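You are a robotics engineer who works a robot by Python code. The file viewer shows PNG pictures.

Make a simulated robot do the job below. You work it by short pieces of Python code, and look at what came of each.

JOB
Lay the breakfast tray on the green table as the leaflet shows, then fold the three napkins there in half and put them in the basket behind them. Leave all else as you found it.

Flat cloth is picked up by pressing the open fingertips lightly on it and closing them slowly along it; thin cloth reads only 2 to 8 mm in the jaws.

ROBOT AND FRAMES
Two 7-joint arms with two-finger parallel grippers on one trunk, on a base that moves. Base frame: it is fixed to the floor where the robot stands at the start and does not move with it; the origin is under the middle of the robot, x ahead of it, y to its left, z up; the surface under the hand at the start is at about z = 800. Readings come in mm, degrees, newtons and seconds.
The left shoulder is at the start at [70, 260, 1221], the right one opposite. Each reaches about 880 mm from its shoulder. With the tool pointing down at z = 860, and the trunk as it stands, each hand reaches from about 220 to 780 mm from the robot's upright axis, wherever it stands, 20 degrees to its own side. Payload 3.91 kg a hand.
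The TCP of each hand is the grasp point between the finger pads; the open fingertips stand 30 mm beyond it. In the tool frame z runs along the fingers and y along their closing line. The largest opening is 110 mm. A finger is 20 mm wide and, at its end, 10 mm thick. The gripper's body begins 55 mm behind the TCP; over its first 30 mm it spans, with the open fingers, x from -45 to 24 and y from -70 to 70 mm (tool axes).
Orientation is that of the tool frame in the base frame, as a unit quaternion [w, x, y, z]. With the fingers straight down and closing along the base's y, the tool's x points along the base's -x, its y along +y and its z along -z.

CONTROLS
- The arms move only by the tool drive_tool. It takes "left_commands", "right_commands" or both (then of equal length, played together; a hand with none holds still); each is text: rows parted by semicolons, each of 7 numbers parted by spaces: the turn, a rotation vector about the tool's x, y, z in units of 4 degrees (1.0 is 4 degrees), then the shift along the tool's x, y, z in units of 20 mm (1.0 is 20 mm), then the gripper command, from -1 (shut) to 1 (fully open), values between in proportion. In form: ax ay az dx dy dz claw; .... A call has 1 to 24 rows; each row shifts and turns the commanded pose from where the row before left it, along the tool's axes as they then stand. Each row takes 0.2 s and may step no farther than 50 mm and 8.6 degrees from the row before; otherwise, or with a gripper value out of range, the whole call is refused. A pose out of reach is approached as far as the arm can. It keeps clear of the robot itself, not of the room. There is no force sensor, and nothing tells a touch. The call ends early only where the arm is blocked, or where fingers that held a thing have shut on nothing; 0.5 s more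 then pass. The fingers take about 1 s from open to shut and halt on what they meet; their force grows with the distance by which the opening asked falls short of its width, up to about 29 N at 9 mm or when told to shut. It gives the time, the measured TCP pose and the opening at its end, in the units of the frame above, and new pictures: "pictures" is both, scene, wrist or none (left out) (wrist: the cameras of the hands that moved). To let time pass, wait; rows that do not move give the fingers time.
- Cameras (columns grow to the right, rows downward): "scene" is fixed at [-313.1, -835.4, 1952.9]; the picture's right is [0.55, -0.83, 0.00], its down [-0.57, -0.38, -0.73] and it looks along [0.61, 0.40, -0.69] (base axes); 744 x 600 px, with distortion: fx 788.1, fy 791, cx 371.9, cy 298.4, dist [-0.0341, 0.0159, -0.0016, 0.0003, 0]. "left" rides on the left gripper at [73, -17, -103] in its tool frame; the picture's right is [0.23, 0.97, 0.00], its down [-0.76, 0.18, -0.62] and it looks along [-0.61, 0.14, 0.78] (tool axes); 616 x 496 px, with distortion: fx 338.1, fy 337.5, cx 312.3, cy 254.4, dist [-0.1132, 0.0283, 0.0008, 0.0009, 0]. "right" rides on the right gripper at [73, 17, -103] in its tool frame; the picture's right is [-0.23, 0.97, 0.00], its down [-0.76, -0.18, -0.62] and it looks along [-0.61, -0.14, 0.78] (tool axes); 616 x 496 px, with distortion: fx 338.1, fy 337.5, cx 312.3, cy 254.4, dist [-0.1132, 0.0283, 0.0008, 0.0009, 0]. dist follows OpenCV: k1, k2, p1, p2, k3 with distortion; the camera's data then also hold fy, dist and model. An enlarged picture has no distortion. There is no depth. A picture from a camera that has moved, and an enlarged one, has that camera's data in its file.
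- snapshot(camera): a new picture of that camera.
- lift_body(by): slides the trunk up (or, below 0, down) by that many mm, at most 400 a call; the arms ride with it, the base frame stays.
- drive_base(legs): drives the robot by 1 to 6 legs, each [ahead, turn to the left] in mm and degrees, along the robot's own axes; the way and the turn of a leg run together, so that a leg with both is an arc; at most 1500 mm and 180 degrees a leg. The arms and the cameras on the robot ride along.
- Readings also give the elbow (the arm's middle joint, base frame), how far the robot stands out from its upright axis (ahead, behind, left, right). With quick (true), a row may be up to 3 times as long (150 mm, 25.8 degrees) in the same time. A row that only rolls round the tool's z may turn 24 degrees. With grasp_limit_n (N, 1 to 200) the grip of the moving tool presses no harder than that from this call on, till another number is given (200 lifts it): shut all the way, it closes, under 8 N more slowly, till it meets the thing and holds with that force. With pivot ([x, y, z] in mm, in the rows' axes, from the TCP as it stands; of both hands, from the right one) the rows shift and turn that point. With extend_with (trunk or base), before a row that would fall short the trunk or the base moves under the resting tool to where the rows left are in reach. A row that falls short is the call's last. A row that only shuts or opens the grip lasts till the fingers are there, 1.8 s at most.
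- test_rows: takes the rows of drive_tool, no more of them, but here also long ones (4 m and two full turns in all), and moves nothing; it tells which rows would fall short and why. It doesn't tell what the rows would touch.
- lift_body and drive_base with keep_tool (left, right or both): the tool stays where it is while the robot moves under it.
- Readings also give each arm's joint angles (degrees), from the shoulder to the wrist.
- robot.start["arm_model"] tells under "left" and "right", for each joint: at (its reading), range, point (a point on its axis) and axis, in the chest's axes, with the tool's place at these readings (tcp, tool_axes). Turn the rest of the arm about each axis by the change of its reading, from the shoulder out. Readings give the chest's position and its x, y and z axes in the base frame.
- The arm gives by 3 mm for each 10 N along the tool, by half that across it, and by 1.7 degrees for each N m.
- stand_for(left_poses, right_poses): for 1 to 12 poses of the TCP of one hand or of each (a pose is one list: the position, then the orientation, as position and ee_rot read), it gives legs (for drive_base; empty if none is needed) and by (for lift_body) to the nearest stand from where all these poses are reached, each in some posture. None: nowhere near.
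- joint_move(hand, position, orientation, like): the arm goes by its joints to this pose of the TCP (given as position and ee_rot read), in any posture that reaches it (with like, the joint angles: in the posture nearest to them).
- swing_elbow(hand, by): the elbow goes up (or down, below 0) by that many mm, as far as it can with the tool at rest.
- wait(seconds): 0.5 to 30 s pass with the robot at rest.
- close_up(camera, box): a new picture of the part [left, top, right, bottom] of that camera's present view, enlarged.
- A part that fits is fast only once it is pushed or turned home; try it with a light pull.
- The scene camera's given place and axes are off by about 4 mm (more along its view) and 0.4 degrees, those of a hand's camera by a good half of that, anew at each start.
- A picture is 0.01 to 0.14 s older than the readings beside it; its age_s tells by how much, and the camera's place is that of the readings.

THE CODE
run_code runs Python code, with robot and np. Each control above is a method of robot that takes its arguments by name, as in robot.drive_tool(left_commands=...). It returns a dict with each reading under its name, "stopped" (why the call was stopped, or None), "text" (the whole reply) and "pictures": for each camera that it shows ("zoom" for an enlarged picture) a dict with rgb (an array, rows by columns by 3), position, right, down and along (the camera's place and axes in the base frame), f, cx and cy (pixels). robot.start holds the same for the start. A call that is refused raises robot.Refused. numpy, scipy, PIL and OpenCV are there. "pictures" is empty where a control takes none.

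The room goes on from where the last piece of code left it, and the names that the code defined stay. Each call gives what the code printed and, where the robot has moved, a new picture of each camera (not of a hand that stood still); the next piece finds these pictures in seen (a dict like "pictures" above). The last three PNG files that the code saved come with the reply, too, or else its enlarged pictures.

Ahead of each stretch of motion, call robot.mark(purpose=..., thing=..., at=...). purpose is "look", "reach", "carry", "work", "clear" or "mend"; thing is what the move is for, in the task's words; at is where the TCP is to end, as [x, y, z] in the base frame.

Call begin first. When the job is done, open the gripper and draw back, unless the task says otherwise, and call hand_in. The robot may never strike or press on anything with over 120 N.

Request:
begin()

```text
The code runs in /workdir/runs/start0.
clock: 0.0
left_position: [562.2, 392.9, 1060.9]
left_ee_rot: [0.0, -0.001, 1.0, 0.0]
left_grip_width: 109.9
left_joint angles: [122.6, 39.4, -129.8, 88.3, -73.0, 25.0, 134.0]
left_elbow: [340.0, 482.0, 1370.0]
right_position: [412.7, -426.9, 967.1]
right_ee_rot: [0.0, -0.001, 1.0, 0.0]
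right_grip_width: 109.9
right_joint angles: [118.1, 62.9, -126.7, 121.5, -73.9, 4.8, 145.1]
right_elbow: [250.0, -586.0, 1296.0]
trunk travel left (down, up): [-731.0, 209.0]
robot x, y, heading: [-2.2, 4.8, -0.0]
stands out: [620.0, 280.0, 570.0, 660.0]
chest position: [0.2, -0.1, 1220.7]
chest axes: [[1.0, 0.0, -0.0002], [0.0, 1.0, 0.0001], [0.0002, -0.0001, 1.0]]
at 0 s; pictures: scene, right, left
```

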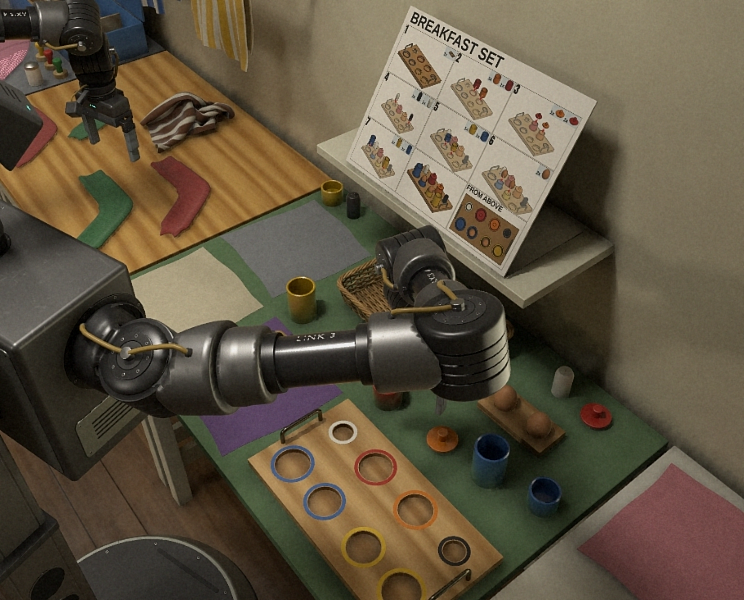

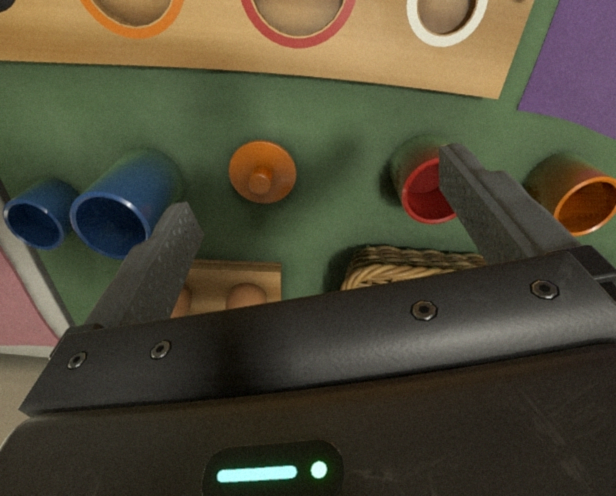

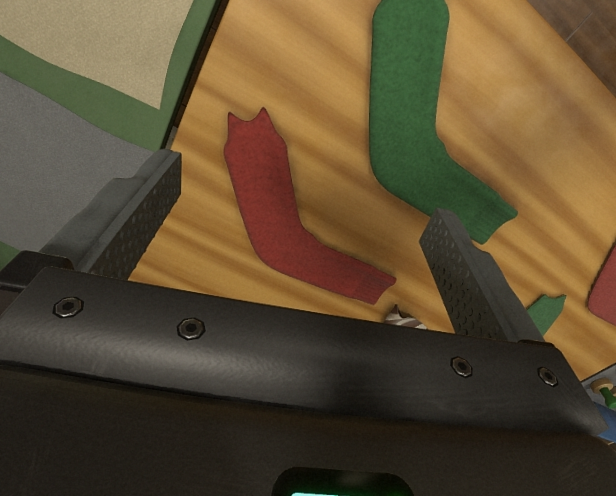

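```python
r=robot.close_up(camera="scene", box=[340,0,610,280])
print(r['text'])
print(robot.start.keys())
print(robot.start['arm_model'])
for k,v in robot.start['pictures'].items():
    print(k,{a:b for a,b in v.items() if a!='rgb'})
```

```text
2.15 times; it has an f, cx and cy of its own
dict_keys(['stopped', 'text', 'clock', 'left_position', 'left_ee_rot', 'left_grip_width', 'left_joint angles', 'left_elbow', 'right_position', 'right_ee_rot', 'right_grip_width', 'right_joint angles', 'right_elbow', 'trunk travel left (down, up)', 'robot x, y, heading', 'stands out', 'chest position', 'chest axes', 'pictures', 'arm_model'])
{'left': {'at': [122.58, 39.43, -129.84, 88.28, -73.01, 25.05, 133.95], 'range': [[-66.0, 170.0], [-23.0, 147.0], [-147.0, 147.0], [2.0, 144.0], [-84.0, 84.0], [-115.0, 115.0], [-172.0, 172.0]], 'point': [[69.8, 187.9, 0.1], [69.8, 260.2, 0.1], [143.7, 332.3, 47.3], [339.5, 482.2, 148.9], [538.8, 369.3, 100.7], [561.7, 393.0, 30.4], [561.7, 393.0, -24.6]], 'axis': [[0.0, -1.0, 0.0001], [-0.5386, 0.0, 0.8426], [-0.6508, -0.6352, -0.4159], [0.0707, 0.4947, -0.8662], [-0.6278, -0.6527, -0.424], [-0.7207, 0.6933, -0.0003], [-0.0007, -0.0003, 1.0]], 'slides': [False, False, False, False, False, False, False], 'tcp': [561.8, 393.0, -159.6], 'tool_axes': [[-1.0, -0.0011, -0.0007], [-0.0011, 1.0, 0.0003], [0.0007, 0.0003, -1.0]]}, 'right': {'at': [118.07, 62.88, -126.74, 121.46, -73.94, 4.76, 145.09], 'range': [[-66.0, 170.0], [-23.0, 147.0], [-147.0, 147.0], [2.0, 144.0], [-84.0, 84.0], [-115.0, 115.0], [-172.0, 172.0]], 'point': [[69.8, -187.7, 0.1], [69.8, -260.1, 0.1], [115.4, -361.1, 24.5], [250.2, -585.6, 75.3], [407.2, -423.1, 13.9], [412.5, -426.8, -63.4], [412.5, -426.8, -118.4]], 'axis': [[0.0, -1.0, 0.0001], [0.4707, 0.0, -0.8823], [0.4022, -0.8901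, 0.2146], [0.0925, 0.2727, 0.9576], [0.8184, -0.5686, 0.0828], [0.5706, 0.8213, -0.0002], [-0.0002, 0.0, -1.0]], 'slides': [False, False, False, False, False, False, False], 'tcp': [412.4, -426.8, -253.4], 'tool_axes': [[-1.0, -0.002, 0.0002], [-0.002, 1.0, 0.0], [-0.0002, 0.0, -1.0]]}}
scene {'position': array([-313.1, -835.4, 1952.9]), 'right': array([ 0.5533, -0.833 ,  0.    ]), 'down': array([-0.5725, -0.3803, -0.7264]), 'along': array([ 0.6051,  0.4019, -0.6873]), 'f': 788.1, 'cx': 371.9, 'cy': 298.4, 'fy': 791.0, 'dist': array([-0.0341,  0.0159, -0.0016,  0.0003,  0.    ]), 'model': 'radial', 'age_s': 0.09}
right {'position': array([ 339.9, -409.8, 1070.1]), 'right': array([ 2.265e-01,  9.740e-01, -1.000e-04]), 'down': array([ 0.7617, -0.177 ,  0.6232]), 'along': array([ 0.607 , -0.1413, -0.782 ]), 'f': 338.1, 'cx': 312.3, 'cy': 254.4, 'fy': 337.5, 'dist': array([-0.1132,  0.0283,  0.0008,  0.0009,  0.    ]), 'model': 'radial', 'age_s': 0.103}
left {'position': array([ 488.4,  375.1, 1163.9]), 'right': array([-2.270e-01,  9.739e-01, -3.000e-04]), 'down': array([0.761 , 0.1775, 0.6241]), 'along': array([ 0.6079,  0.1415, -0.7814]), 'f': 338.1, 'cx': 312.3, 'cy': 254.4, 'fy': 337.5, 'dist': array([-0.1132,  0.0283,  0.0008,  0.0009,  0.    ]), 'model': 'radial', 'age_s': 0.106}
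at 0 s; pictures: 002_zoom.png
```

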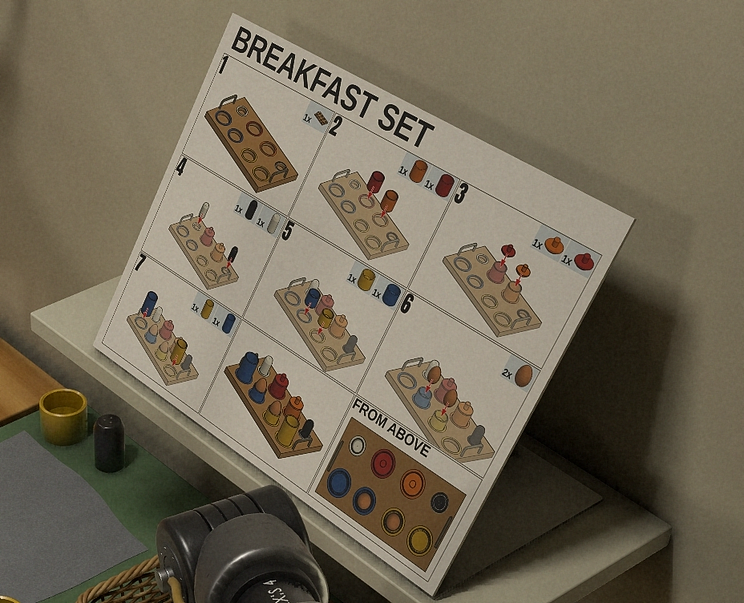

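```python
from PIL import Image
import cv2
def zoom(cam,box,name):
    r=robot.close_up(camera=cam, box=box)
    p=r['pictures']['zoom']
    Image.fromarray(p['rgb']).save(name)
    return p
z=zoom('scene',[385,25,510,135],'a.png')
z=zoom('scene',[480,60,605,170],'b.png')
z=zoom('scene',[355,70,500,185],'c.png')
```

```text
at 0 s; pictures: a.png, b.png, c.png
```

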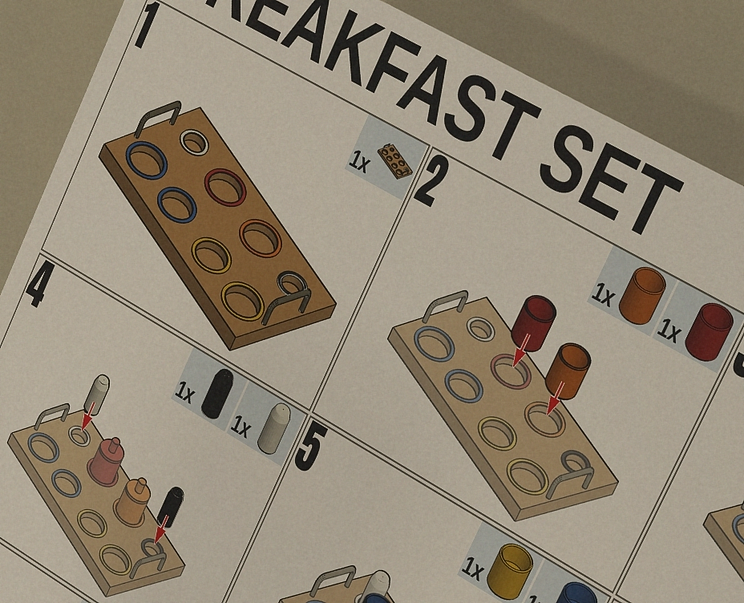

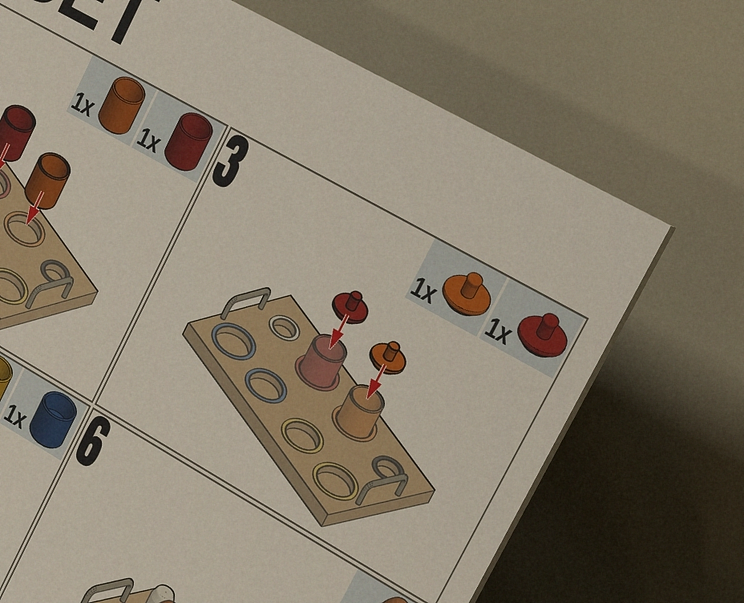

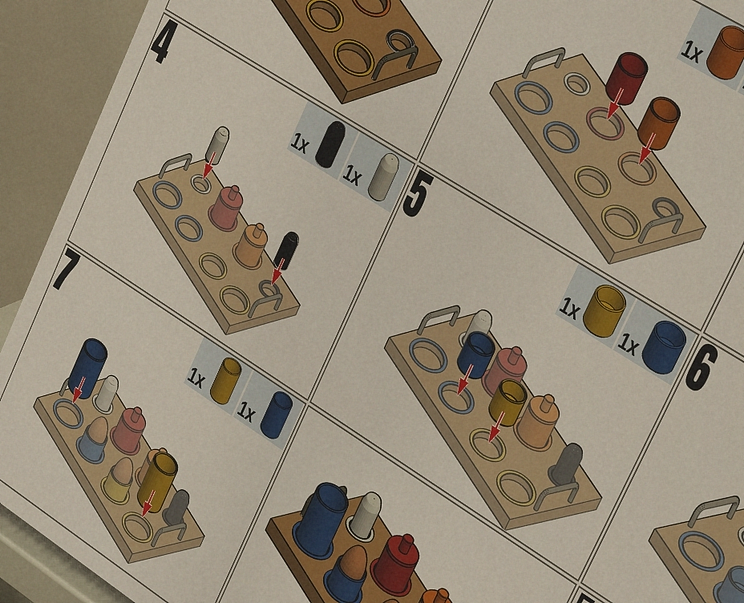

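```python
z=zoom('scene',[340,115,480,225],'a.png')
z=zoom('scene',[435,150,565,275],'b.png')
z=zoom('scene',[230,370,560,600],'c.png')
```

```text
at 0 s; pictures: a.png, b.png, c.png
```

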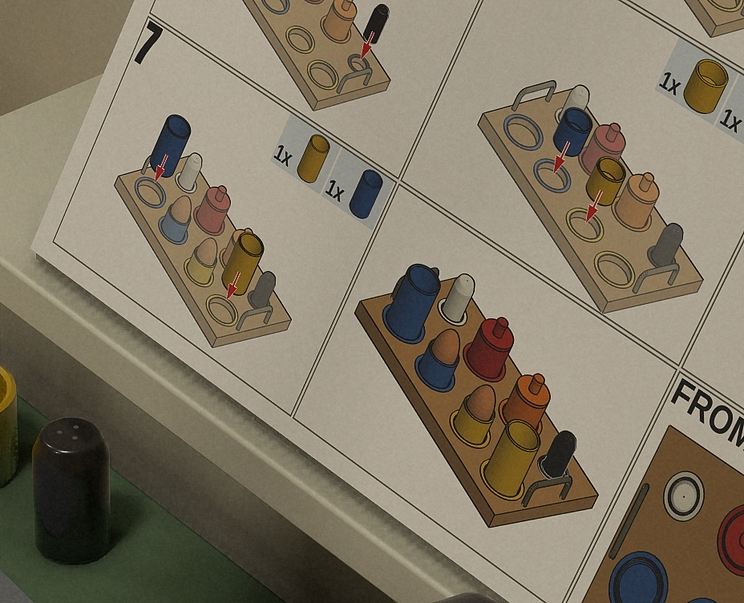

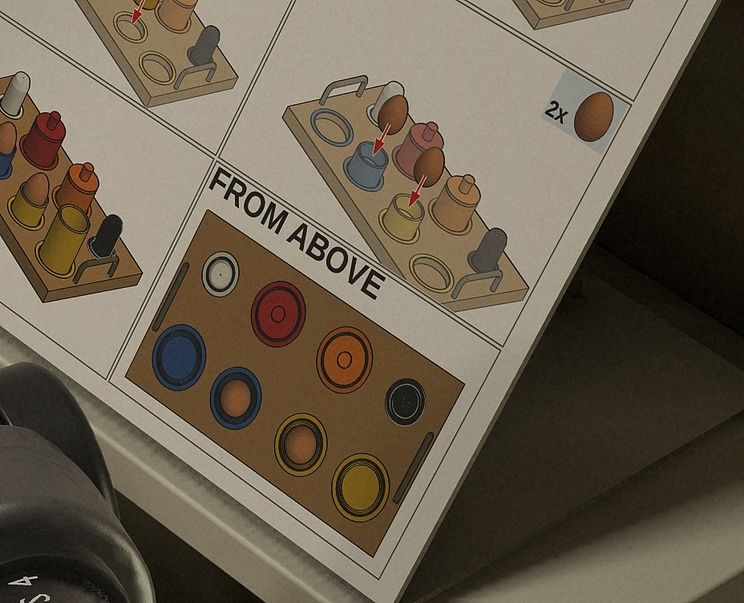

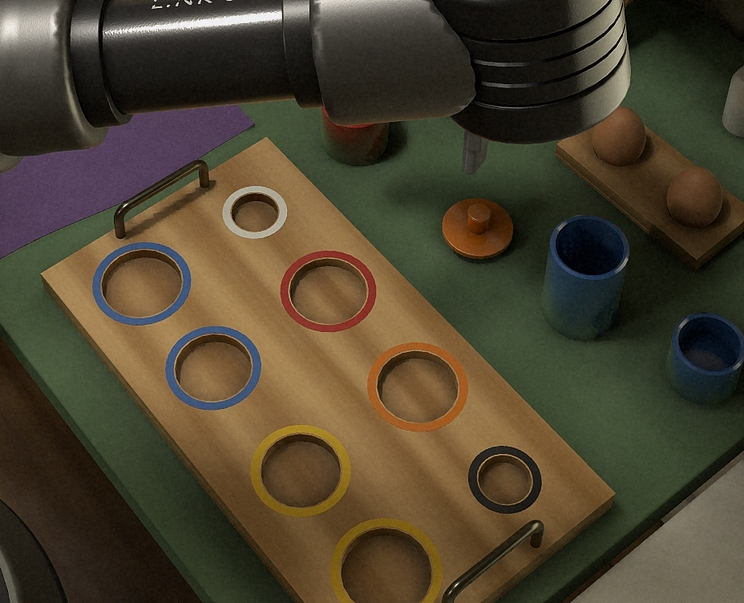

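```python
z1=zoom('scene',[420,330,680,540],'a.png')
z2=zoom('scene',[200,160,440,355],'b.png')
z3=zoom('scene',[110,210,410,470],'c.png')
for z in (z1,z2,z3): print({a:b for a,b in z.items() if a!='rgb'}, z['rgb'].shape)
```

```text
{'position': array([-313.1, -835.4, 1952.9]), 'right': array([ 0.5533, -0.833 ,  0.    ]), 'down': array([-0.5725, -0.3803, -0.7264]), 'along': array([ 0.6051,  0.4019, -0.6873]), 'f': 2233.3, 'cx': -136.4, 'cy': -87.7, 'age_s': 0.09} (603, 744, 3)
{'position': array([-313.1, -835.4, 1952.9]), 'right': array([ 0.5533, -0.833 ,  0.    ]), 'down': array([-0.5725, -0.3803, -0.7264]), 'along': array([ 0.6051,  0.4019, -0.6873]), 'f': 2438.8, 'cx': 533.0, 'cy': 427.5, 'age_s': 0.09} (603, 744, 3)
{'position': array([-313.1, -835.4, 1952.9]), 'right': array([ 0.5533, -0.833 ,  0.    ]), 'down': array([-0.5725, -0.3803, -0.7264]), 'along': array([ 0.6051,  0.4019, -0.6873]), 'f': 1824.6, 'cx': 632.8, 'cy': 204.2, 'age_s': 0.09} (603, 744, 3)
at 0 s; pictures: a.png, b.png, c.png
```

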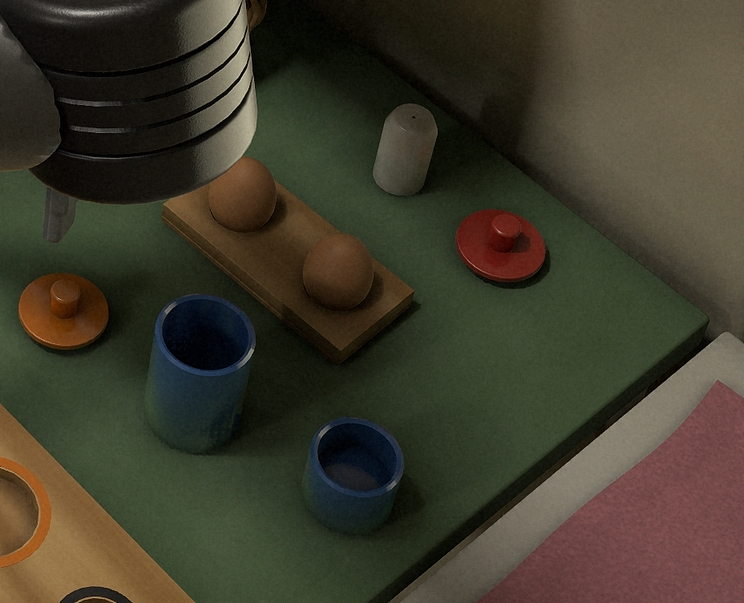

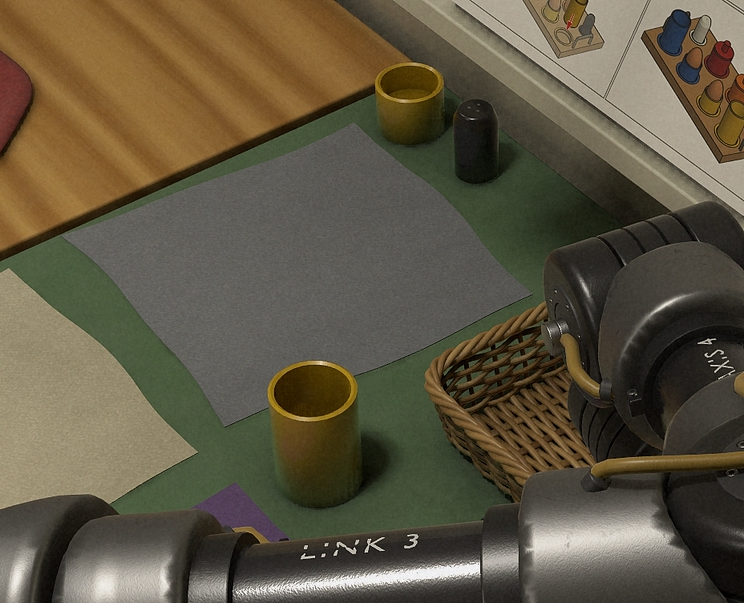

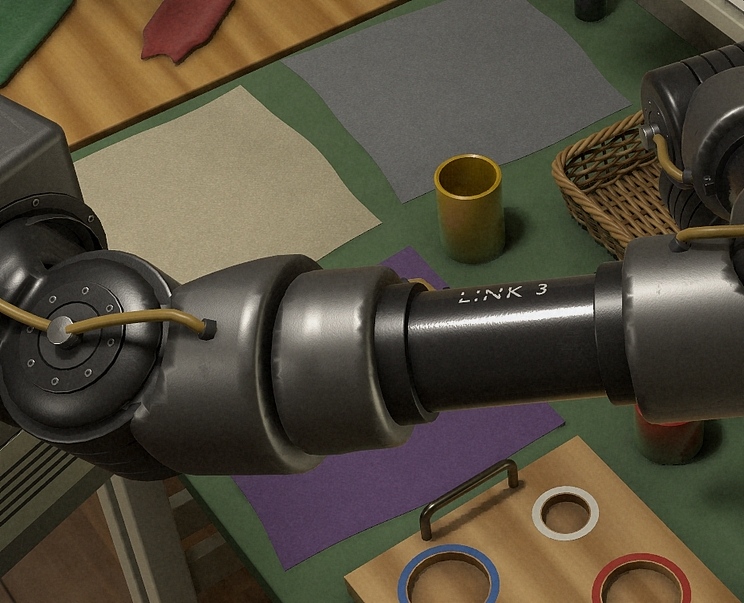

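```python
from scipy.spatial.transform import Rotation as Rot
np.set_printoptions(precision=1, suppress=True, linewidth=150)
def camK(p):
    K=np.array([[p['f'],0,p['cx']],[0,p.get('fy',p['f']),p['cy']],[0,0,1.]])
    d=np.array(p.get('dist',np.zeros(5)),float)
    R=np.array([p['right'],p['down'],p['along']],float)
    return K,d,R,np.array(p['position'],float)
def ray(p,u,v):
    K,d,R,c=camK(p)
    xy=cv2.undistortPointsIter(np.array([[[u,v]]],float),K,d,None,None,(3,50,1e-9))[0,0]
    w=R.T@np.array([xy[0],xy[1],1.])
    return c,w/np.linalg.norm(w)
def onz(p,u,v,z):
    c,w=ray(p,u,v); return c+w*(z-c[2])/w[2]
def proj(p,X):
    K,d,R,c=camK(p)
    X=np.atleast_2d(np.array(X,float))
    Y=(X-c)@R.T
    uv,_=cv2.projectPoints(Y.reshape(-1,1,3),np.zeros(3),np.zeros(3),K,d)
    return uv.reshape(-1,2)
def tri(*obs):
    A=np.zeros((3,3));b=np.zeros(3);rs=[]
    for p,u,v in obs:
        c,w=ray(p,u,v);M=np.eye(3)-np.outer(w,w);A+=M;b+=M@c;rs.append((c,M))
    X=np.linalg.solve(A,b)
    return X,[round(float(np.linalg.norm(M@(X-c))),1) for c,M in rs]
S0=robot.start['pictures']['scene'];R0=robot.start['pictures']['right'];L0=robot.start['pictures']['left']
ra=zoom('right',[0,0,310,260],'a.png')
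rb=zoom('right',[306,0,616,260],'b.png')
sc=zoom('scene',[230,370,560,600],'c.png')
print({a:b for a,b in ra.items() if a!='rgb'},ra['rgb'].shape)
print({a:b for a,b in rb.items() if a!='rgb'})
print({a:b for a,b in sc.items() if a!='rgb'})
for n,(u,v) in dict(corner_far_right=(669,443),corner_farleft=(340,178),near=(290,558),napk_grey1=(315,201),g2=(221,237),g3=(273,297),g4=(372,254),be1=(208,247),be2=(264,307),pu1=(276,317),pu2=(339,385),pu3=(226,455)).items():
    print(n,onz(S0,u,v,800))
```

```text
{'position': array([ 339.9, -409.8, 1070.1]), 'right': array([ 0.2,  1. , -0. ]), 'down': array([ 0.8, -0.2,  0.6]), 'along': array([ 0.6, -0.1, -0.8]), 'f': 574.5, 'cx': 608.5, 'cy': 490.5, 'age_s': 0.103} (500, 616, 3)
{'position': array([ 339.9, -409.8, 1070.1]), 'right': array([ 0.2,  1. , -0. ]), 'down': array([ 0.8, -0.2,  0.6]), 'along': array([ 0.6, -0.1, -0.8]), 'f': 577.7, 'cx': 22.5, 'cy': 490.5, 'age_s': 0.103}
{'position': array([-313.1, -835.4, 1952.9]), 'right': array([ 0.6, -0.8,  0. ]), 'down': array([-0.6, -0.4, -0.7]), 'along': array([ 0.6,  0.4, -0.7]), 'f': 1763.9, 'cx': 319.9, 'cy': -86.6, 'age_s': 0.09}
corner_far_right [ 683.1 -812.9  800. ]
corner_farleft [1026.   151.2  800. ]
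near [ 132.6 -383.4  800. ]
napk_grey1 [912.7 146.  800. ]
g2 [680.  244.9 800. ]
g3 [588.7  16.9 800. ]
g4 [823.3 -80.9 800. ]
be1 [636.2 245.5 800. ]
be2 [554.3  13.5 800. ]
pu1 [544.9 -26.3 800. ]
pu2 [ 467.5 -241.6  800. ]
pu3 [ 225.5 -168.5  800. ]
at 0 s; pictures: a.png, b.png, c.png
```

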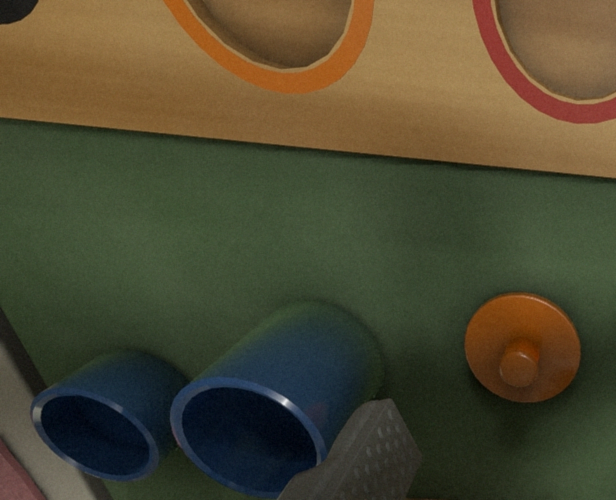

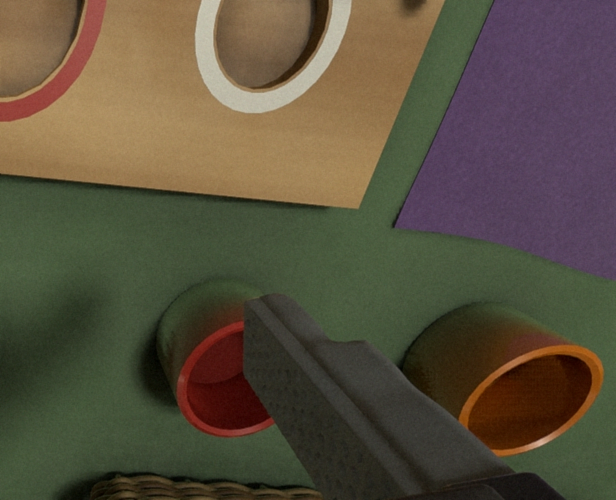

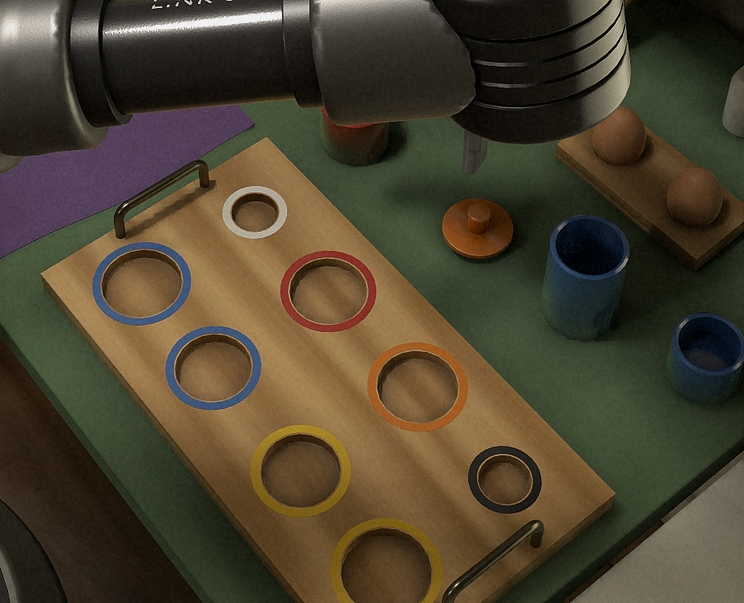

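```python
np.set_printoptions(precision=1, suppress=True, linewidth=150)
print('purple',tri((rb,394,227),(sc,254,127)))
print('tray corner',tri((rb,359,209),(sc,266,137)))
print('o lid knob',tri((ra,518,369),(z1,65,291)))
print('o lid disc',tri((ra,523,347),(z1,63,310)))
print('blue tumbler',tri((ra,248,436),(z1,205,334)))
print('blue cup',tri((ra,97,435),(z1,356,457)))
print('white ring',tri((R0,447,8),(sc,254,212)))
print('L be corner',tri((L0,161,109),(z3,241,86)))
print('L grey corner',tri((L0,158,151),(z2,62,236)))
```

```text
purple (array([ 432.8, -277.7,  828.2]), [3.3, 3.3])
tray corner (array([ 413.7, -304. ,  853.2]), [3.2, 3.2])
o lid knob (array([ 446. , -475.6,  843.3]), [4.1, 4.1])
o lid disc (array([ 444.8, -475.4,  825. ]), [4.8, 4.8])
blue tumbler (array([ 431.3, -573.2,  887.6]), [5.8, 5.8])
blue cup (array([ 432. , -674.6,  848.3]), [4.6, 4.6])
white ring (array([ 358.2, -330.8,  837.4]), [2.8, 2.8])
L be corner (array([614.8, 242.7, 812.4]), [3.7, 3.7])
L grey corner (array([664.7, 237.4, 810.8]), [5.2, 5.2])
at 0 s; pictures: none, as the robot has not moved
```

```python
def draw(p,pts,name,scale=1,col=(255,0,255)):
    im=np.ascontiguousarray(p['rgb'].copy())
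    if scale!=1: im=cv2.resize(im,None,fx=scale,fy=scale,interpolation=cv2.INTER_CUBIC)
    for u,v in proj(p,pts):
        if abs(u)<5000 and abs(v)<5000:
            cv2.circle(im,(int(round(((u+.5)*scale-.5)*16)),int(round(((v+.5)*scale-.5)*16))),16,col,-1,cv2.LINE_AA,4)
    Image.fromarray(im).save(name)
zl=zoom('scene',[50,70,174,170],'a.png')
T=np.array(robot.start['left_position'])
pts=[T+np.array([dx,dy,-30]) for dx in(-10,10) for dy in (-65,-55,55,65)]
draw(zl,pts,'a.png')
print(proj(zl,pts))
zr=zoom('scene',[380,350,504,450],'b.png')
T=np.array(robot.start['right_position'])
pts=[T+np.array([dx,dy,-30]) for dx in(-10,10) for dy in (-65,-55,55,65)]
draw(zr,pts,'b.png')
print(proj(zr,pts))
# top view
def topview(p,z,x0,x1,y0,y1,res=1.5,name='c.png',grid=100):
    xs=np.arange(x1,x0,-res);ys=np.arange(y1,y0,-res)
    X,Y=np.meshgrid(xs,ys,indexing='ij')
    P=np.stack([X,Y,np.full_like(X,z)],-1).reshape(-1,3)
    K,d,R,c=camK(p)
    Yc=(P-c)@R.T
    x=Yc[:,0]/Yc[:,2];y=Yc[:,1]/Yc[:,2];r2=x*x+y*y
    k=1+d[0]*r2+d[1]*r2*r2
    xd=x*k+2*d[2]*x*y+d[3]*(r2+2*x*x);yd=y*k+d[2]*(r2+2*y*y)+2*d[3]*x*y
    u=K[0,0]*xd+K[0,2];v=K[1,1]*yd+K[1,2]
    u[(Yc[:,2]<=0)|(r2>3)]=-100
    im=cv2.remap(p['rgb'],u.reshape(X.shape).astype('f'),v.reshape(X.shape).astype('f'),cv2.INTER_CUBIC)
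    if grid:
        ov=im.copy()
        for gx in np.arange(np.ceil(x0/grid)*grid,x1,grid):
            r=int(round((x1-gx)/res));cv2.line(ov,(0,r),(im.shape[1],r),(255,255,255),1)
        for gy in np.arange(np.ceil(y0/grid)*grid,y1,grid):
            cc=int(round((y1-gy)/res));cv2.line(ov,(cc,0),(cc,im.shape[0]),(255,255,255),1)
        im=cv2.addWeighted(im,.75,ov,.25,0)
        for gx in np.arange(np.ceil(x0/grid)*grid,x1,grid):
            r=int(round((x1-gx)/res));cv2.putText(im,str(int(gx)),(2,r-2),0,.4,(255,255,0),1)
        for gy in np.arange(np.ceil(y0/grid)*grid,y1,grid):
            cc=int(round((y1-gy)/res));cv2.putText(im,str(int(gy)),(cc+2,12),0,.4,(255,255,0),1)
    if name: Image.fromarray(im).save(name)
    return im
_=topview(S0,810,0,1100,-900,450)
```

```text
[[511.1 588.1]
 [490.7 579.1]
 [273.2 483.1]
 [254.  474.6]
 [553.  561.1]
 [532.6 552.3]
 [315.6 457.7]
 [296.4 449.4]]
[[359.7 427.6]
 [327.6 411.2]
 [-13.  237.4]
 [-42.8 222.2]
 [396.6 378.5]
 [364.6 362.4]
 [ 25.9 191.8]
 [ -3.7 176.9]]
at 0 s; pictures: a.png, b.png, c.png
```

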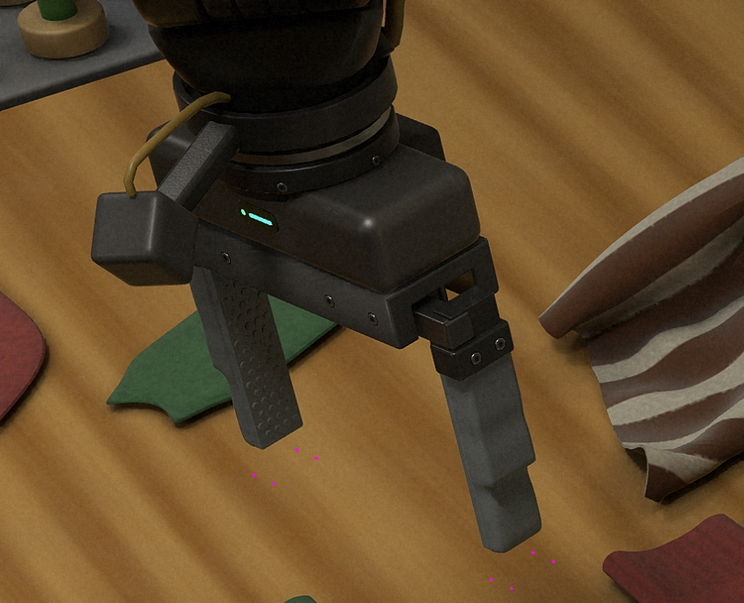

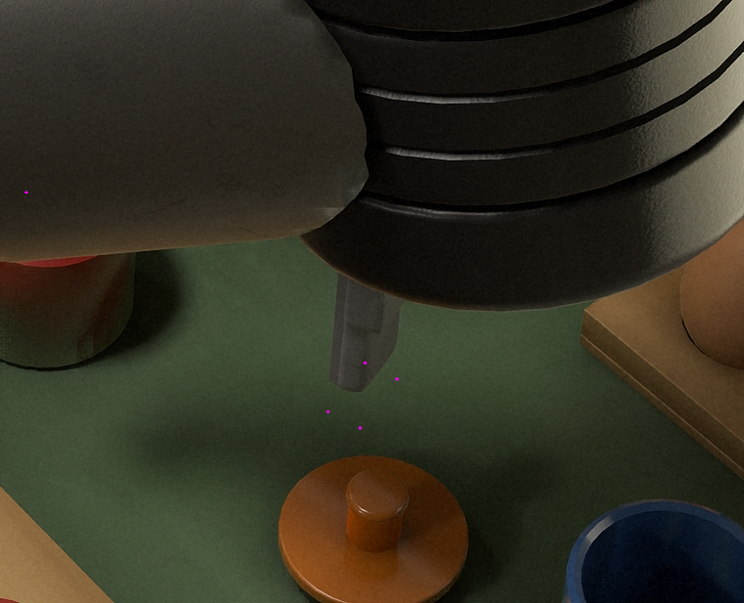

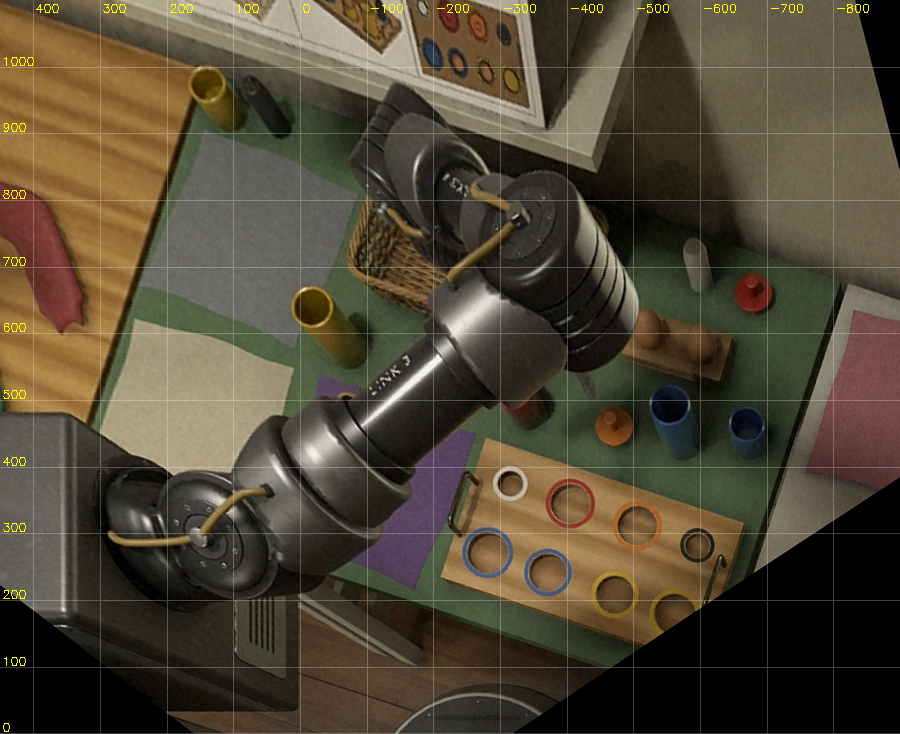

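```python
from scipy.optimize import least_squares
CORR={'scene':np.zeros(6),'right':np.zeros(6),'left':np.zeros(6)}
def tag(p,cam): p['cam']=cam; return p
for p in (S0,z1,z2,z3,sc,zl,zr): tag(p,'scene')
for p in (R0,ra,rb): tag(p,'right')
tag(L0,'left')
def camK(p,corr=None):
    K=np.array([[p['f'],0,p['cx']],[0,p.get('fy',p['f']),p['cy']],[0,0,1.]])
    d=np.array(p.get('dist',np.zeros(5)),float)
    R=np.array([p['right'],p['down'],p['along']],float)
    U,_,Vt=np.linalg.svd(R);R=U@Vt
    c=np.array(p['position'],float)
    cr=(corr or CORR)[p['cam']]
    c=c+R.T@cr[3:]
    R=Rot.from_rotvec(np.radians(cr[:3])).as_matrix().T@R
    return K,d,R,c
def proj(p,X,corr=None):
    K,d,R,c=camK(p,corr)
    Yc=(np.atleast_2d(np.array(X,float))-c)@R.T
    x=Yc[:,0]/Yc[:,2];y=Yc[:,1]/Yc[:,2];r2=x*x+y*y
    k=1+d[0]*r2+d[1]*r2*r2
    xd=x*k+2*d[2]*x*y+d[3]*(r2+2*x*x);yd=y*k+d[2]*(r2+2*y*y)+2*d[3]*x*y
    return np.stack([K[0,0]*xd+K[0,2],K[1,1]*yd+K[1,2]],-1)
def zoom(cam,box,name=None):
    r=robot.close_up(camera=cam, box=[int(b) for b in box])
    p=tag(r['pictures']['zoom'],cam)
    if name: Image.fromarray(p['rgb']).save(name)
    return p
def snap(cam):
    return tag(robot.snapshot(camera=cam)['pictures'][cam],cam)
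TL=np.array(robot.start['left_position']);TR=np.array(robot.start['right_position'])
FIX=[(zl,262,449,TL+[-10,55,-30],3),(zl,303,425,TL+[10,55,-30],3),(zl,500,553,TL+[-10,-65,-30],4),(zl,541,529,TL+[10,-65,-30],4),
     (zr,358,393,TR+[-10,-65,-30],5),(zr,331,380,TR+[-10,-55,-30],5)]
OBS={'purple':[(rb,394,227,1),(sc,254,127,1.5)],'traycFL':[(rb,359,209,1),(sc,266,137,1)],
 'olidknob':[(ra,518,369,1.5),(zr,378,494,2)],'oliddisc':[(ra,523,347,1.5),(zr,373,529,3)],
 'btum':[(ra,248,436,2),(z1,205,334,1)],'bcup':[(ra,97,435,2),(z1,356,457,1)],
 'bec':[(L0,161,109,1),(z3,241,86,1)],'grc':[(L0,158,151,2),(z2,62,236,1.5)]}
def BA(verbose=True):
    names=list(OBS);X0=[tri(*[o[:3] for o in OBS[n]])[0] for n in names]
    sig=np.array([.4,.4,.4,4,4,6]+[.24,.24,.24,2.3,2.3,2.3]*2)
    def un(x): return {'scene':x[:6],'right':x[6:12],'left':x[12:18]}
    def f(x):
        c=un(x);r=[x[:18]/sig]
        for p,u,v,X,s in FIX: r.append((proj(p,X,c)[0]-[u,v])/s)
        for i,n in enumerate(names):
            for p,u,v,s in OBS[n]: r.append((proj(p,x[18+3*i:21+3*i],c)[0]-[u,v])/s)
        return np.concatenate(r)
    x0=np.concatenate([CORR['scene'],CORR['right'],CORR['left']]+X0)
    s=least_squares(f,x0,loss='soft_l1',f_scale=2)
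    CORR.update(un(s.x))
    P={n:s.x[18+3*i:21+3*i] for i,n in enumerate(names)}
    if verbose:
        for k,v in CORR.items(): print(k,np.round(v,2).tolist())
        for n in names: print(n,P[n],[np.round(proj(p,P[n])[0]-[u,v],1).tolist() for p,u,v,s_ in OBS[n]])
        print([np.round(proj(p,X)[0]-[u,v],1).tolist() for p,u,v,X,s_ in FIX])
    return P
P=BA()
la=zoom('left',[60,0,330,220],'a.png')
sb=zoom('scene',[60,130,260,290],'b.png')
```

```text
scene [-0.39, 0.05, 0.15, -0.68, 0.72, 4.51]
right [-0.06, -0.04, 0.0, -0.32, 2.09, 0.41]
left [-0.05, -0.02, -0.03, -0.26, 0.67, 0.03]
purple [ 448.  -262.8  792. ] [[-0.2, -0.1], [-0.7, -0.9]]
traycFL [ 428.2 -290.6  816.5] [[0.2, 0.0], [0.3, 0.3]]
olidknob [ 449.5 -478.4  830.1] [[0.1, -1.1], [0.9, -0.9]]
oliddisc [ 447.9 -477.7  813.1] [[-0.2, 1.3], [-2.4, 2.0]]
btum [ 431.1 -576.9  882.1] [[0.1, 2.5], [-0.5, 0.7]]
bcup [ 430.6 -678.4  843.3] [[-0.0, -2.0], [0.3, -0.4]]
bec [616.4 239.5 800.2] [[0.0, -0.1], [0.1, -0.1]]
grc [667.3 234.1 799. ] [[-0.4, 1.0], [-0.2, 0.3]]
[[-0.8, 0.8], [0.7, -0.8], [0.6, 1.6], [1.6, -1.5], [2.6, 0.5], [-2.7, -2.8]]
at 0 s; pictures: a.png, b.png
```

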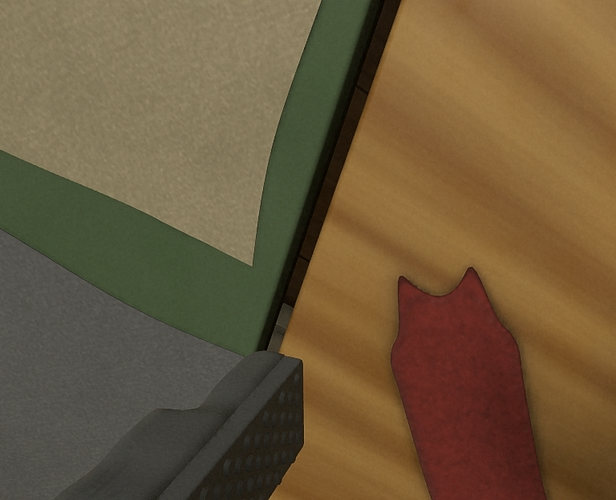

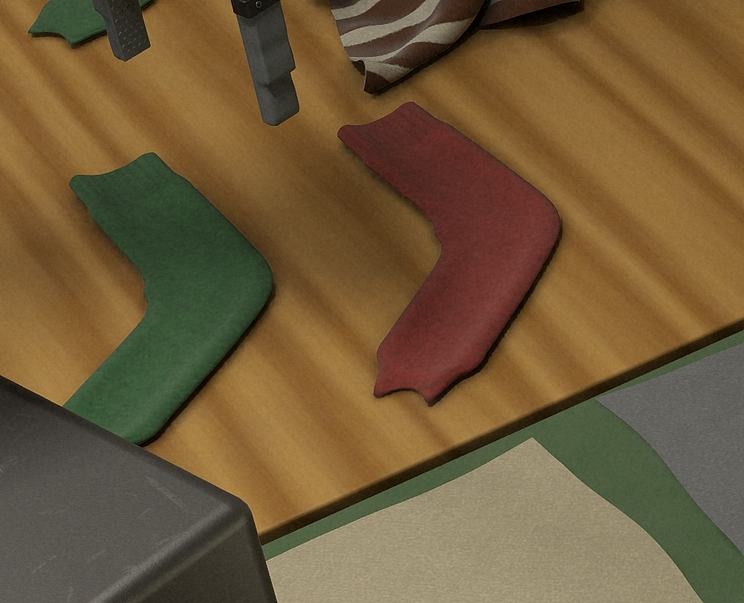

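```python
from scipy.ndimage import map_coordinates, gaussian_filter
from scipy.optimize import minimize
def circ(c,r,n=120,a0=0,a1=360):
    t=np.radians(np.linspace(a0,a1,n,endpoint=False));return np.stack([c[0]+r*np.cos(t),c[1]+r*np.sin(t),np.full(n,c[2])],-1)
def edgepts(p,c,r,w=2.5,n=90,arcs=None,sign=None,sg=1.0):
    im=gaussian_filter(p['rgb'].astype(float),(sg,sg,0))
    t=np.radians(np.arange(n)*360/n);out=[]
    ds=np.linspace(-w,w,41)
    for a in t:
        ad=np.degrees(a)
        if arcs and not any(((ad-a0)%360)<=((a1-a0)%360) for a0,a1 in arcs): continue
        Pp=np.stack([c[0]+(r+ds)*np.cos(a),c[1]+(r+ds)*np.sin(a),np.full(41,c[2])],-1)
        uv=proj(p,Pp)
        if uv.min()<1 or uv[:,0].max()>im.shape[1]-2 or uv[:,1].max()>im.shape[0]-2: continue
        v=np.stack([map_coordinates(im[...,k],[uv[:,1],uv[:,0]],order=1) for k in range(3)],-1)
        g=np.gradient(v,axis=0)
        m=np.linalg.norm(g,axis=1) if sign is None else g@np.array(sign,float)
        m=gaussian_filter(m,1.5)
        i=int(np.argmax(m))
        if 0<i<40: out.append((uv[i],m[i]))
    return np.array([o[0] for o in out])
def fitcirc(p,c,r,w=3,it=3,fixr=False,**k):
    c=np.array(c,float)
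    for _ in range(it):
        uv=edgepts(p,c,r,w,**k)
        Q=np.array([onz(p,u,v,c[2]) for u,v in uv])[:,:2]
        s=least_squares(lambda x:np.linalg.norm(Q-x[:2],axis=1)-(r if fixr else x[2]),[c[0],c[1],r],loss='cauchy',f_scale=.3)
        c[:2]=s.x[:2];r=r if fixr else s.x[2];w=max(1.5,w*.6)
    return c,r,float(np.median(np.abs(s.fun))),uv
rings0={'white':(254,212,24),'red':(328,291,36),'orange':(417,387,36),'black':(505,479,24),'bluT':(141,283,36),'bluC':(213,367,34),'yelC':(300,470,34),'yelT':(386,570,36)}
RING={};pts=[]
for n,(u,v,r) in rings0.items():
    c,r,e,uv=fitcirc(sc,onz(sc,u,v,819),r,w=3)
    RING[n]=(c,r);print(n,c,round(r,1),round(e,2));pts.append(circ(c,r,40))
draw(sc,np.concatenate(pts),'a.png')
print('tray',[onz(sc,u,v,819) for u,v in [(266,137),(41,274),(615,494)]])
print('table back',onz(z1,710,318,799),onz(z1,480,130,799),onz(z2,450,86,799),onz(z2,610,215,799))
sh=zoom('scene',[480,200,660,345],'b.png')
sh2=zoom('scene',[295,120,419,220],'c.png')
```

```text
white [ 360.1 -326.3  819. ] 25.4 0.07
red [ 330.7 -414.7  819. ] 36.4 0.07
orange [ 298.1 -513.5  819. ] 36.4 0.14
black [ 268.9 -601.8  819. ] 25.5 0.07
bluT [ 258.5 -292.6  819. ] 37.5 0.08
bluC [ 229.3 -380.9  819. ] 35.0 0.08
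yelC [ 196.7 -479.7  819. ] 34.9 0.08
yelT [ 167.4 -568.   819. ] 37.4 0.07
tray [array([ 426.7, -291.4,  819. ]), array([ 222.4, -224. ,  819. ]), array([ 301., -671.,  819.])]
table back [ 674.1 -815.   799. ] [ 740.5 -635.6  799. ] [980.7 101.2 799. ] [912.4 -92.4 799. ]
at 0 s; pictures: a.png, b.png, c.png
```

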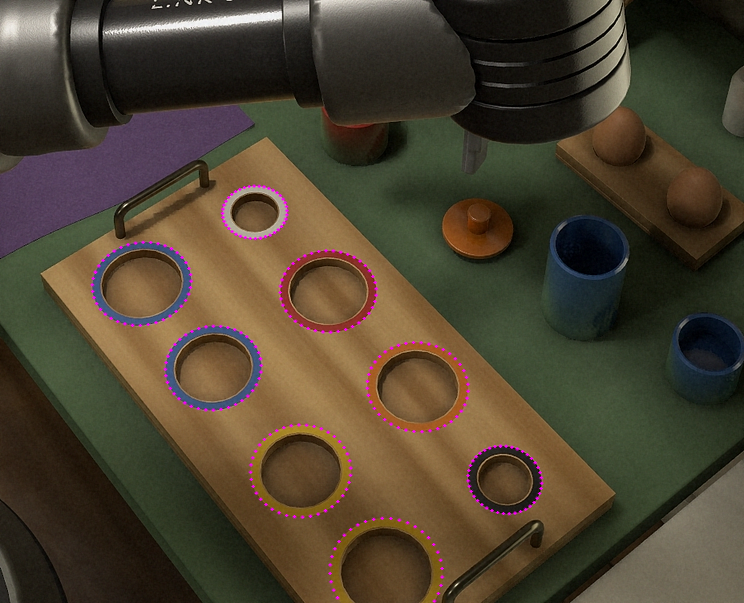

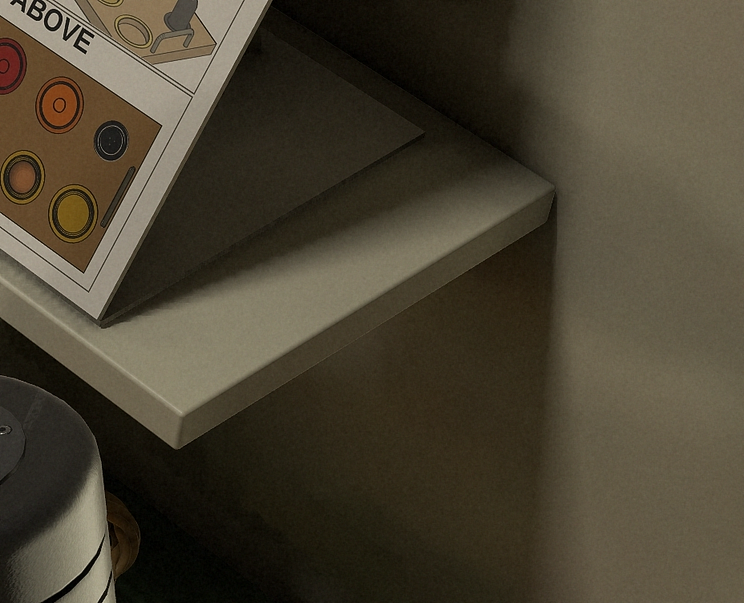

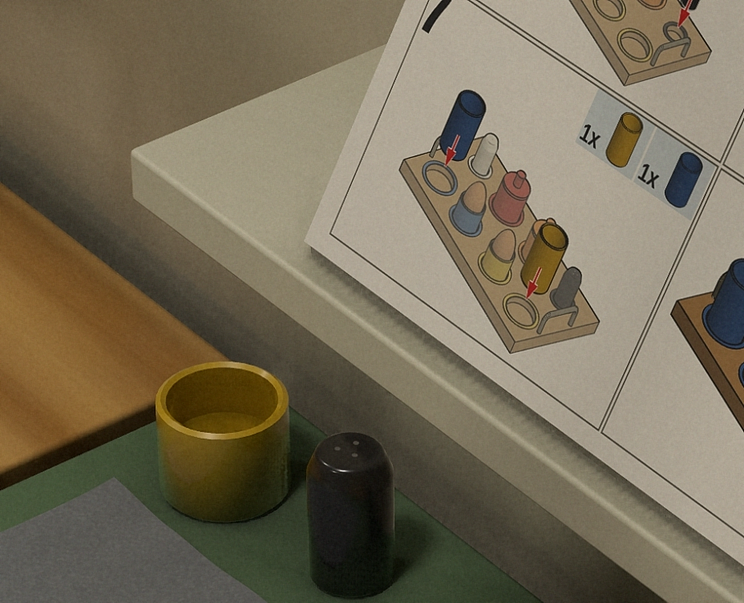

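```python
TH=np.radians(-18.4)
N=np.array([np.cos(TH),np.sin(TH),0]);Tt=np.array([-np.sin(TH),np.cos(TH),0])
def tf(p): p=np.array(p,float);return np.array([p@N,p@Tt,p[2]])
def ft(n,t,z): return N*n+Tt*t+np.array([0,0,z])
for wall in (898,910,930):
    c,w=ray(sh,555,188);s=(wall-c@N)/(w@N);Pw=c+s*w;z=Pw[2]
    print(wall,'back',tf(Pw),'frontR',tf(onz(sh,182,417,z)),'frontL',tf(onz(sh2,133,151,z)),'leaflet',tf(onz(sh,102,325,z)),tf(onz(sh2,306,245,z)))
for n,(c,r) in RING.items(): print(n,tf(c))
ZT=799
def cyl(p,top,bot,r0):
    # top: px of top-centre ; bot: px of the lowest point of the foot's outline
    b=onz(p,*bot,ZT);c,w=ray(p,*bot);h=w[:2]/np.linalg.norm(w[:2]);cen=b[:2]+h*r0
    c,w=ray(p,*top);s=((cen-c[:2])@w[:2])/(w[:2]@w[:2]);return c+s*w
items={'yelC':cyl(sh2,(222,401),(225,521),25),'black':cyl(sh2,(349,448),(352,597),15.5),'yelT':cyl(z2,(313,390),(320,506),27.5),
'bluT':cyl(z1,(205,334),(188,452),27.5),'bluC':cyl(z1,(356,457),(345,533),25),'white':cyl(z1,(413,117),(397,195),15.5)}
for k,v in items.items(): print(k,v,tf(v))
for k,(p,u,v,z) in dict(rlid=(z1,506,225,829),egg1=(z1,243,193,835),egg2=(z1,338,270,835),tableFR=(z1,710,318,799),near=(S0,290,558,799),near2=(S0,190,432,799),
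  g1=(z2,355,124,800),g2=(z2,62,236,800),g3=(z2,226,427,800),g4=(z2,531,295,800),be1=(z3,241,86,800),be2=(z3,381,223,800),p1=(z3,410,246,800),p2=(z3,565,425,800),p3=(z3,286,570,800),
  bask=(z2,428,375,860),leftedge=(z2,100,215,799),leg=(S0,183,503,0)).items(): 
    q=onz(p,u,v,z);print(k,q,tf(q))
for z in (850,860,870):
    print(z,'red',onz(rb,243,375,z),'orange',onz(rb,533,400,z))
print('red foot',onz(zr,35,368,799), onz(rb,205,279,799))
```

```text
898 back [ 898.  -351.5 1114.1] frontR [ 684.4 -351.6 1114.1] frontL [ 684.5  195.5 1114.1] leaflet [ 697.2 -297.2 1114.1] [ 696.2  118.6 1114.1]
910 back [ 910.  -344.6 1103.3] frontR [ 693.6 -344.7 1103.3] frontL [ 693.7  209.5 1103.3] leaflet [ 706.6 -289.5 1103.3] [ 705.5  131.6 1103.3]
930 back [ 930.  -333.1 1085.3] frontR [ 709.  -333.1 1085.3] frontL [ 709.1  232.8 1085.3] leaflet [ 722.3 -276.8 1085.3] [ 721.2  153.3 1085.3]
white [ 444.7 -196.   819. ]
red [ 444.7 -289.1  819. ]
orange [ 444.9 -393.2  819. ]
black [ 445.1 -486.2  819. ]
bluT [ 337.6 -196.1  819. ]
bluC [ 337.8 -289.1  819. ]
yelC [ 338.  -393.1  819. ]
yelT [ 338.1 -486.2  819. ]
yelC [921.2  96.8 839.6] [843.6 382.6 839.6]
black [900.9  21.1 859.6] [848.2 304.4 859.6]
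yelT [571.2 -78.7 877.8] [566.8 105.6 877.8]
bluT [ 433.4 -576.3  879.5] [ 593.2 -410.1  879.5]
bluC [ 433.3 -677.7  838.7] [ 625.1 -506.3  838.7]
white [ 672.1 -605.8  859.1] [ 829.  -362.6  859.1]
rlid [ 647.8 -684.8  829. ] [ 830.8 -445.3  829. ]
egg1 [ 574.8 -536.1  835. ] [ 714.6 -327.2  835. ]
egg2 [ 552.3 -612.3  835. ] [ 717.4 -406.6  835. ]
tableFR [ 674.1 -815.   799. ] [ 896.9 -560.5  799. ]
near [ 125.7 -388.2  799. ] [ 241.8 -328.6  799. ]
near2 [219.9 -88.7 799. ] [236.6 -14.7 799. ]
g1 [897.4 133.7 800. ] [809.3 410.2 800. ]
g2 [666.8 233.2 800. ] [559.1 431.7 800. ]
g3 [573.2   3.2 800. ] [542.8 184.  800. ]
g4 [802.2 -94.3 800. ] [791.  163.7 800. ]
be1 [616.4 239.6 800. ] [509.3 422.  800. ]
be2 [542.6   4.2 800. ] [513.6 175.3 800. ]
p1 [534.  -35.9 800. ] [518.1 134.5 800. ]
p2 [ 442.6 -268.   800. ] [ 504.6 -114.6  800. ]
p3 [ 212.2 -172.9  800. ] [256.  -97.1 800. ]
bask [ 639.3 -120.7  860. ] [644.7  87.2 860. ]
leftedge [702.1 226.9 799. ] [594.6 436.9 799. ]
leg [394.6 275.6   0. ] [287.4 386.1   0. ]
850 red [ 473.9 -345.9  850. ] orange [ 514.8 -223.   850. ]
860 red [ 467.9 -348.9  860. ] orange [ 507.  -231.5  860. ]
870 red [ 461.9 -351.8  870. ] orange [ 499.1 -240.   870. ]
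red foot [ 453.6 -357.1  799. ] [ 449.6 -348.5  799. ]
at 0 s; pictures: none, as the robot has not moved
```

```python
zb=zoom('scene',[0,340,322,600],'a.png')
def box(c,h): 
    return [np.array(c)+np.array([sx*h[0],sy*h[1],sz*h[2]]) for sx in(-1,1) for sy in(-1,1) for sz in (-1,1)]
pts=[[0,0,z] for z in range(0,1400,50)]
pts=np.concatenate([np.array(pts,float),circ([0,0,300],280,60),circ([0,0,800],100,30)])
draw(S0,pts,'b.png',scale=1.5)
zc=zoom('scene',[0,0,330,266],'c.png')
```

```text
at 0 s; pictures: a.png, b.png, c.png
```

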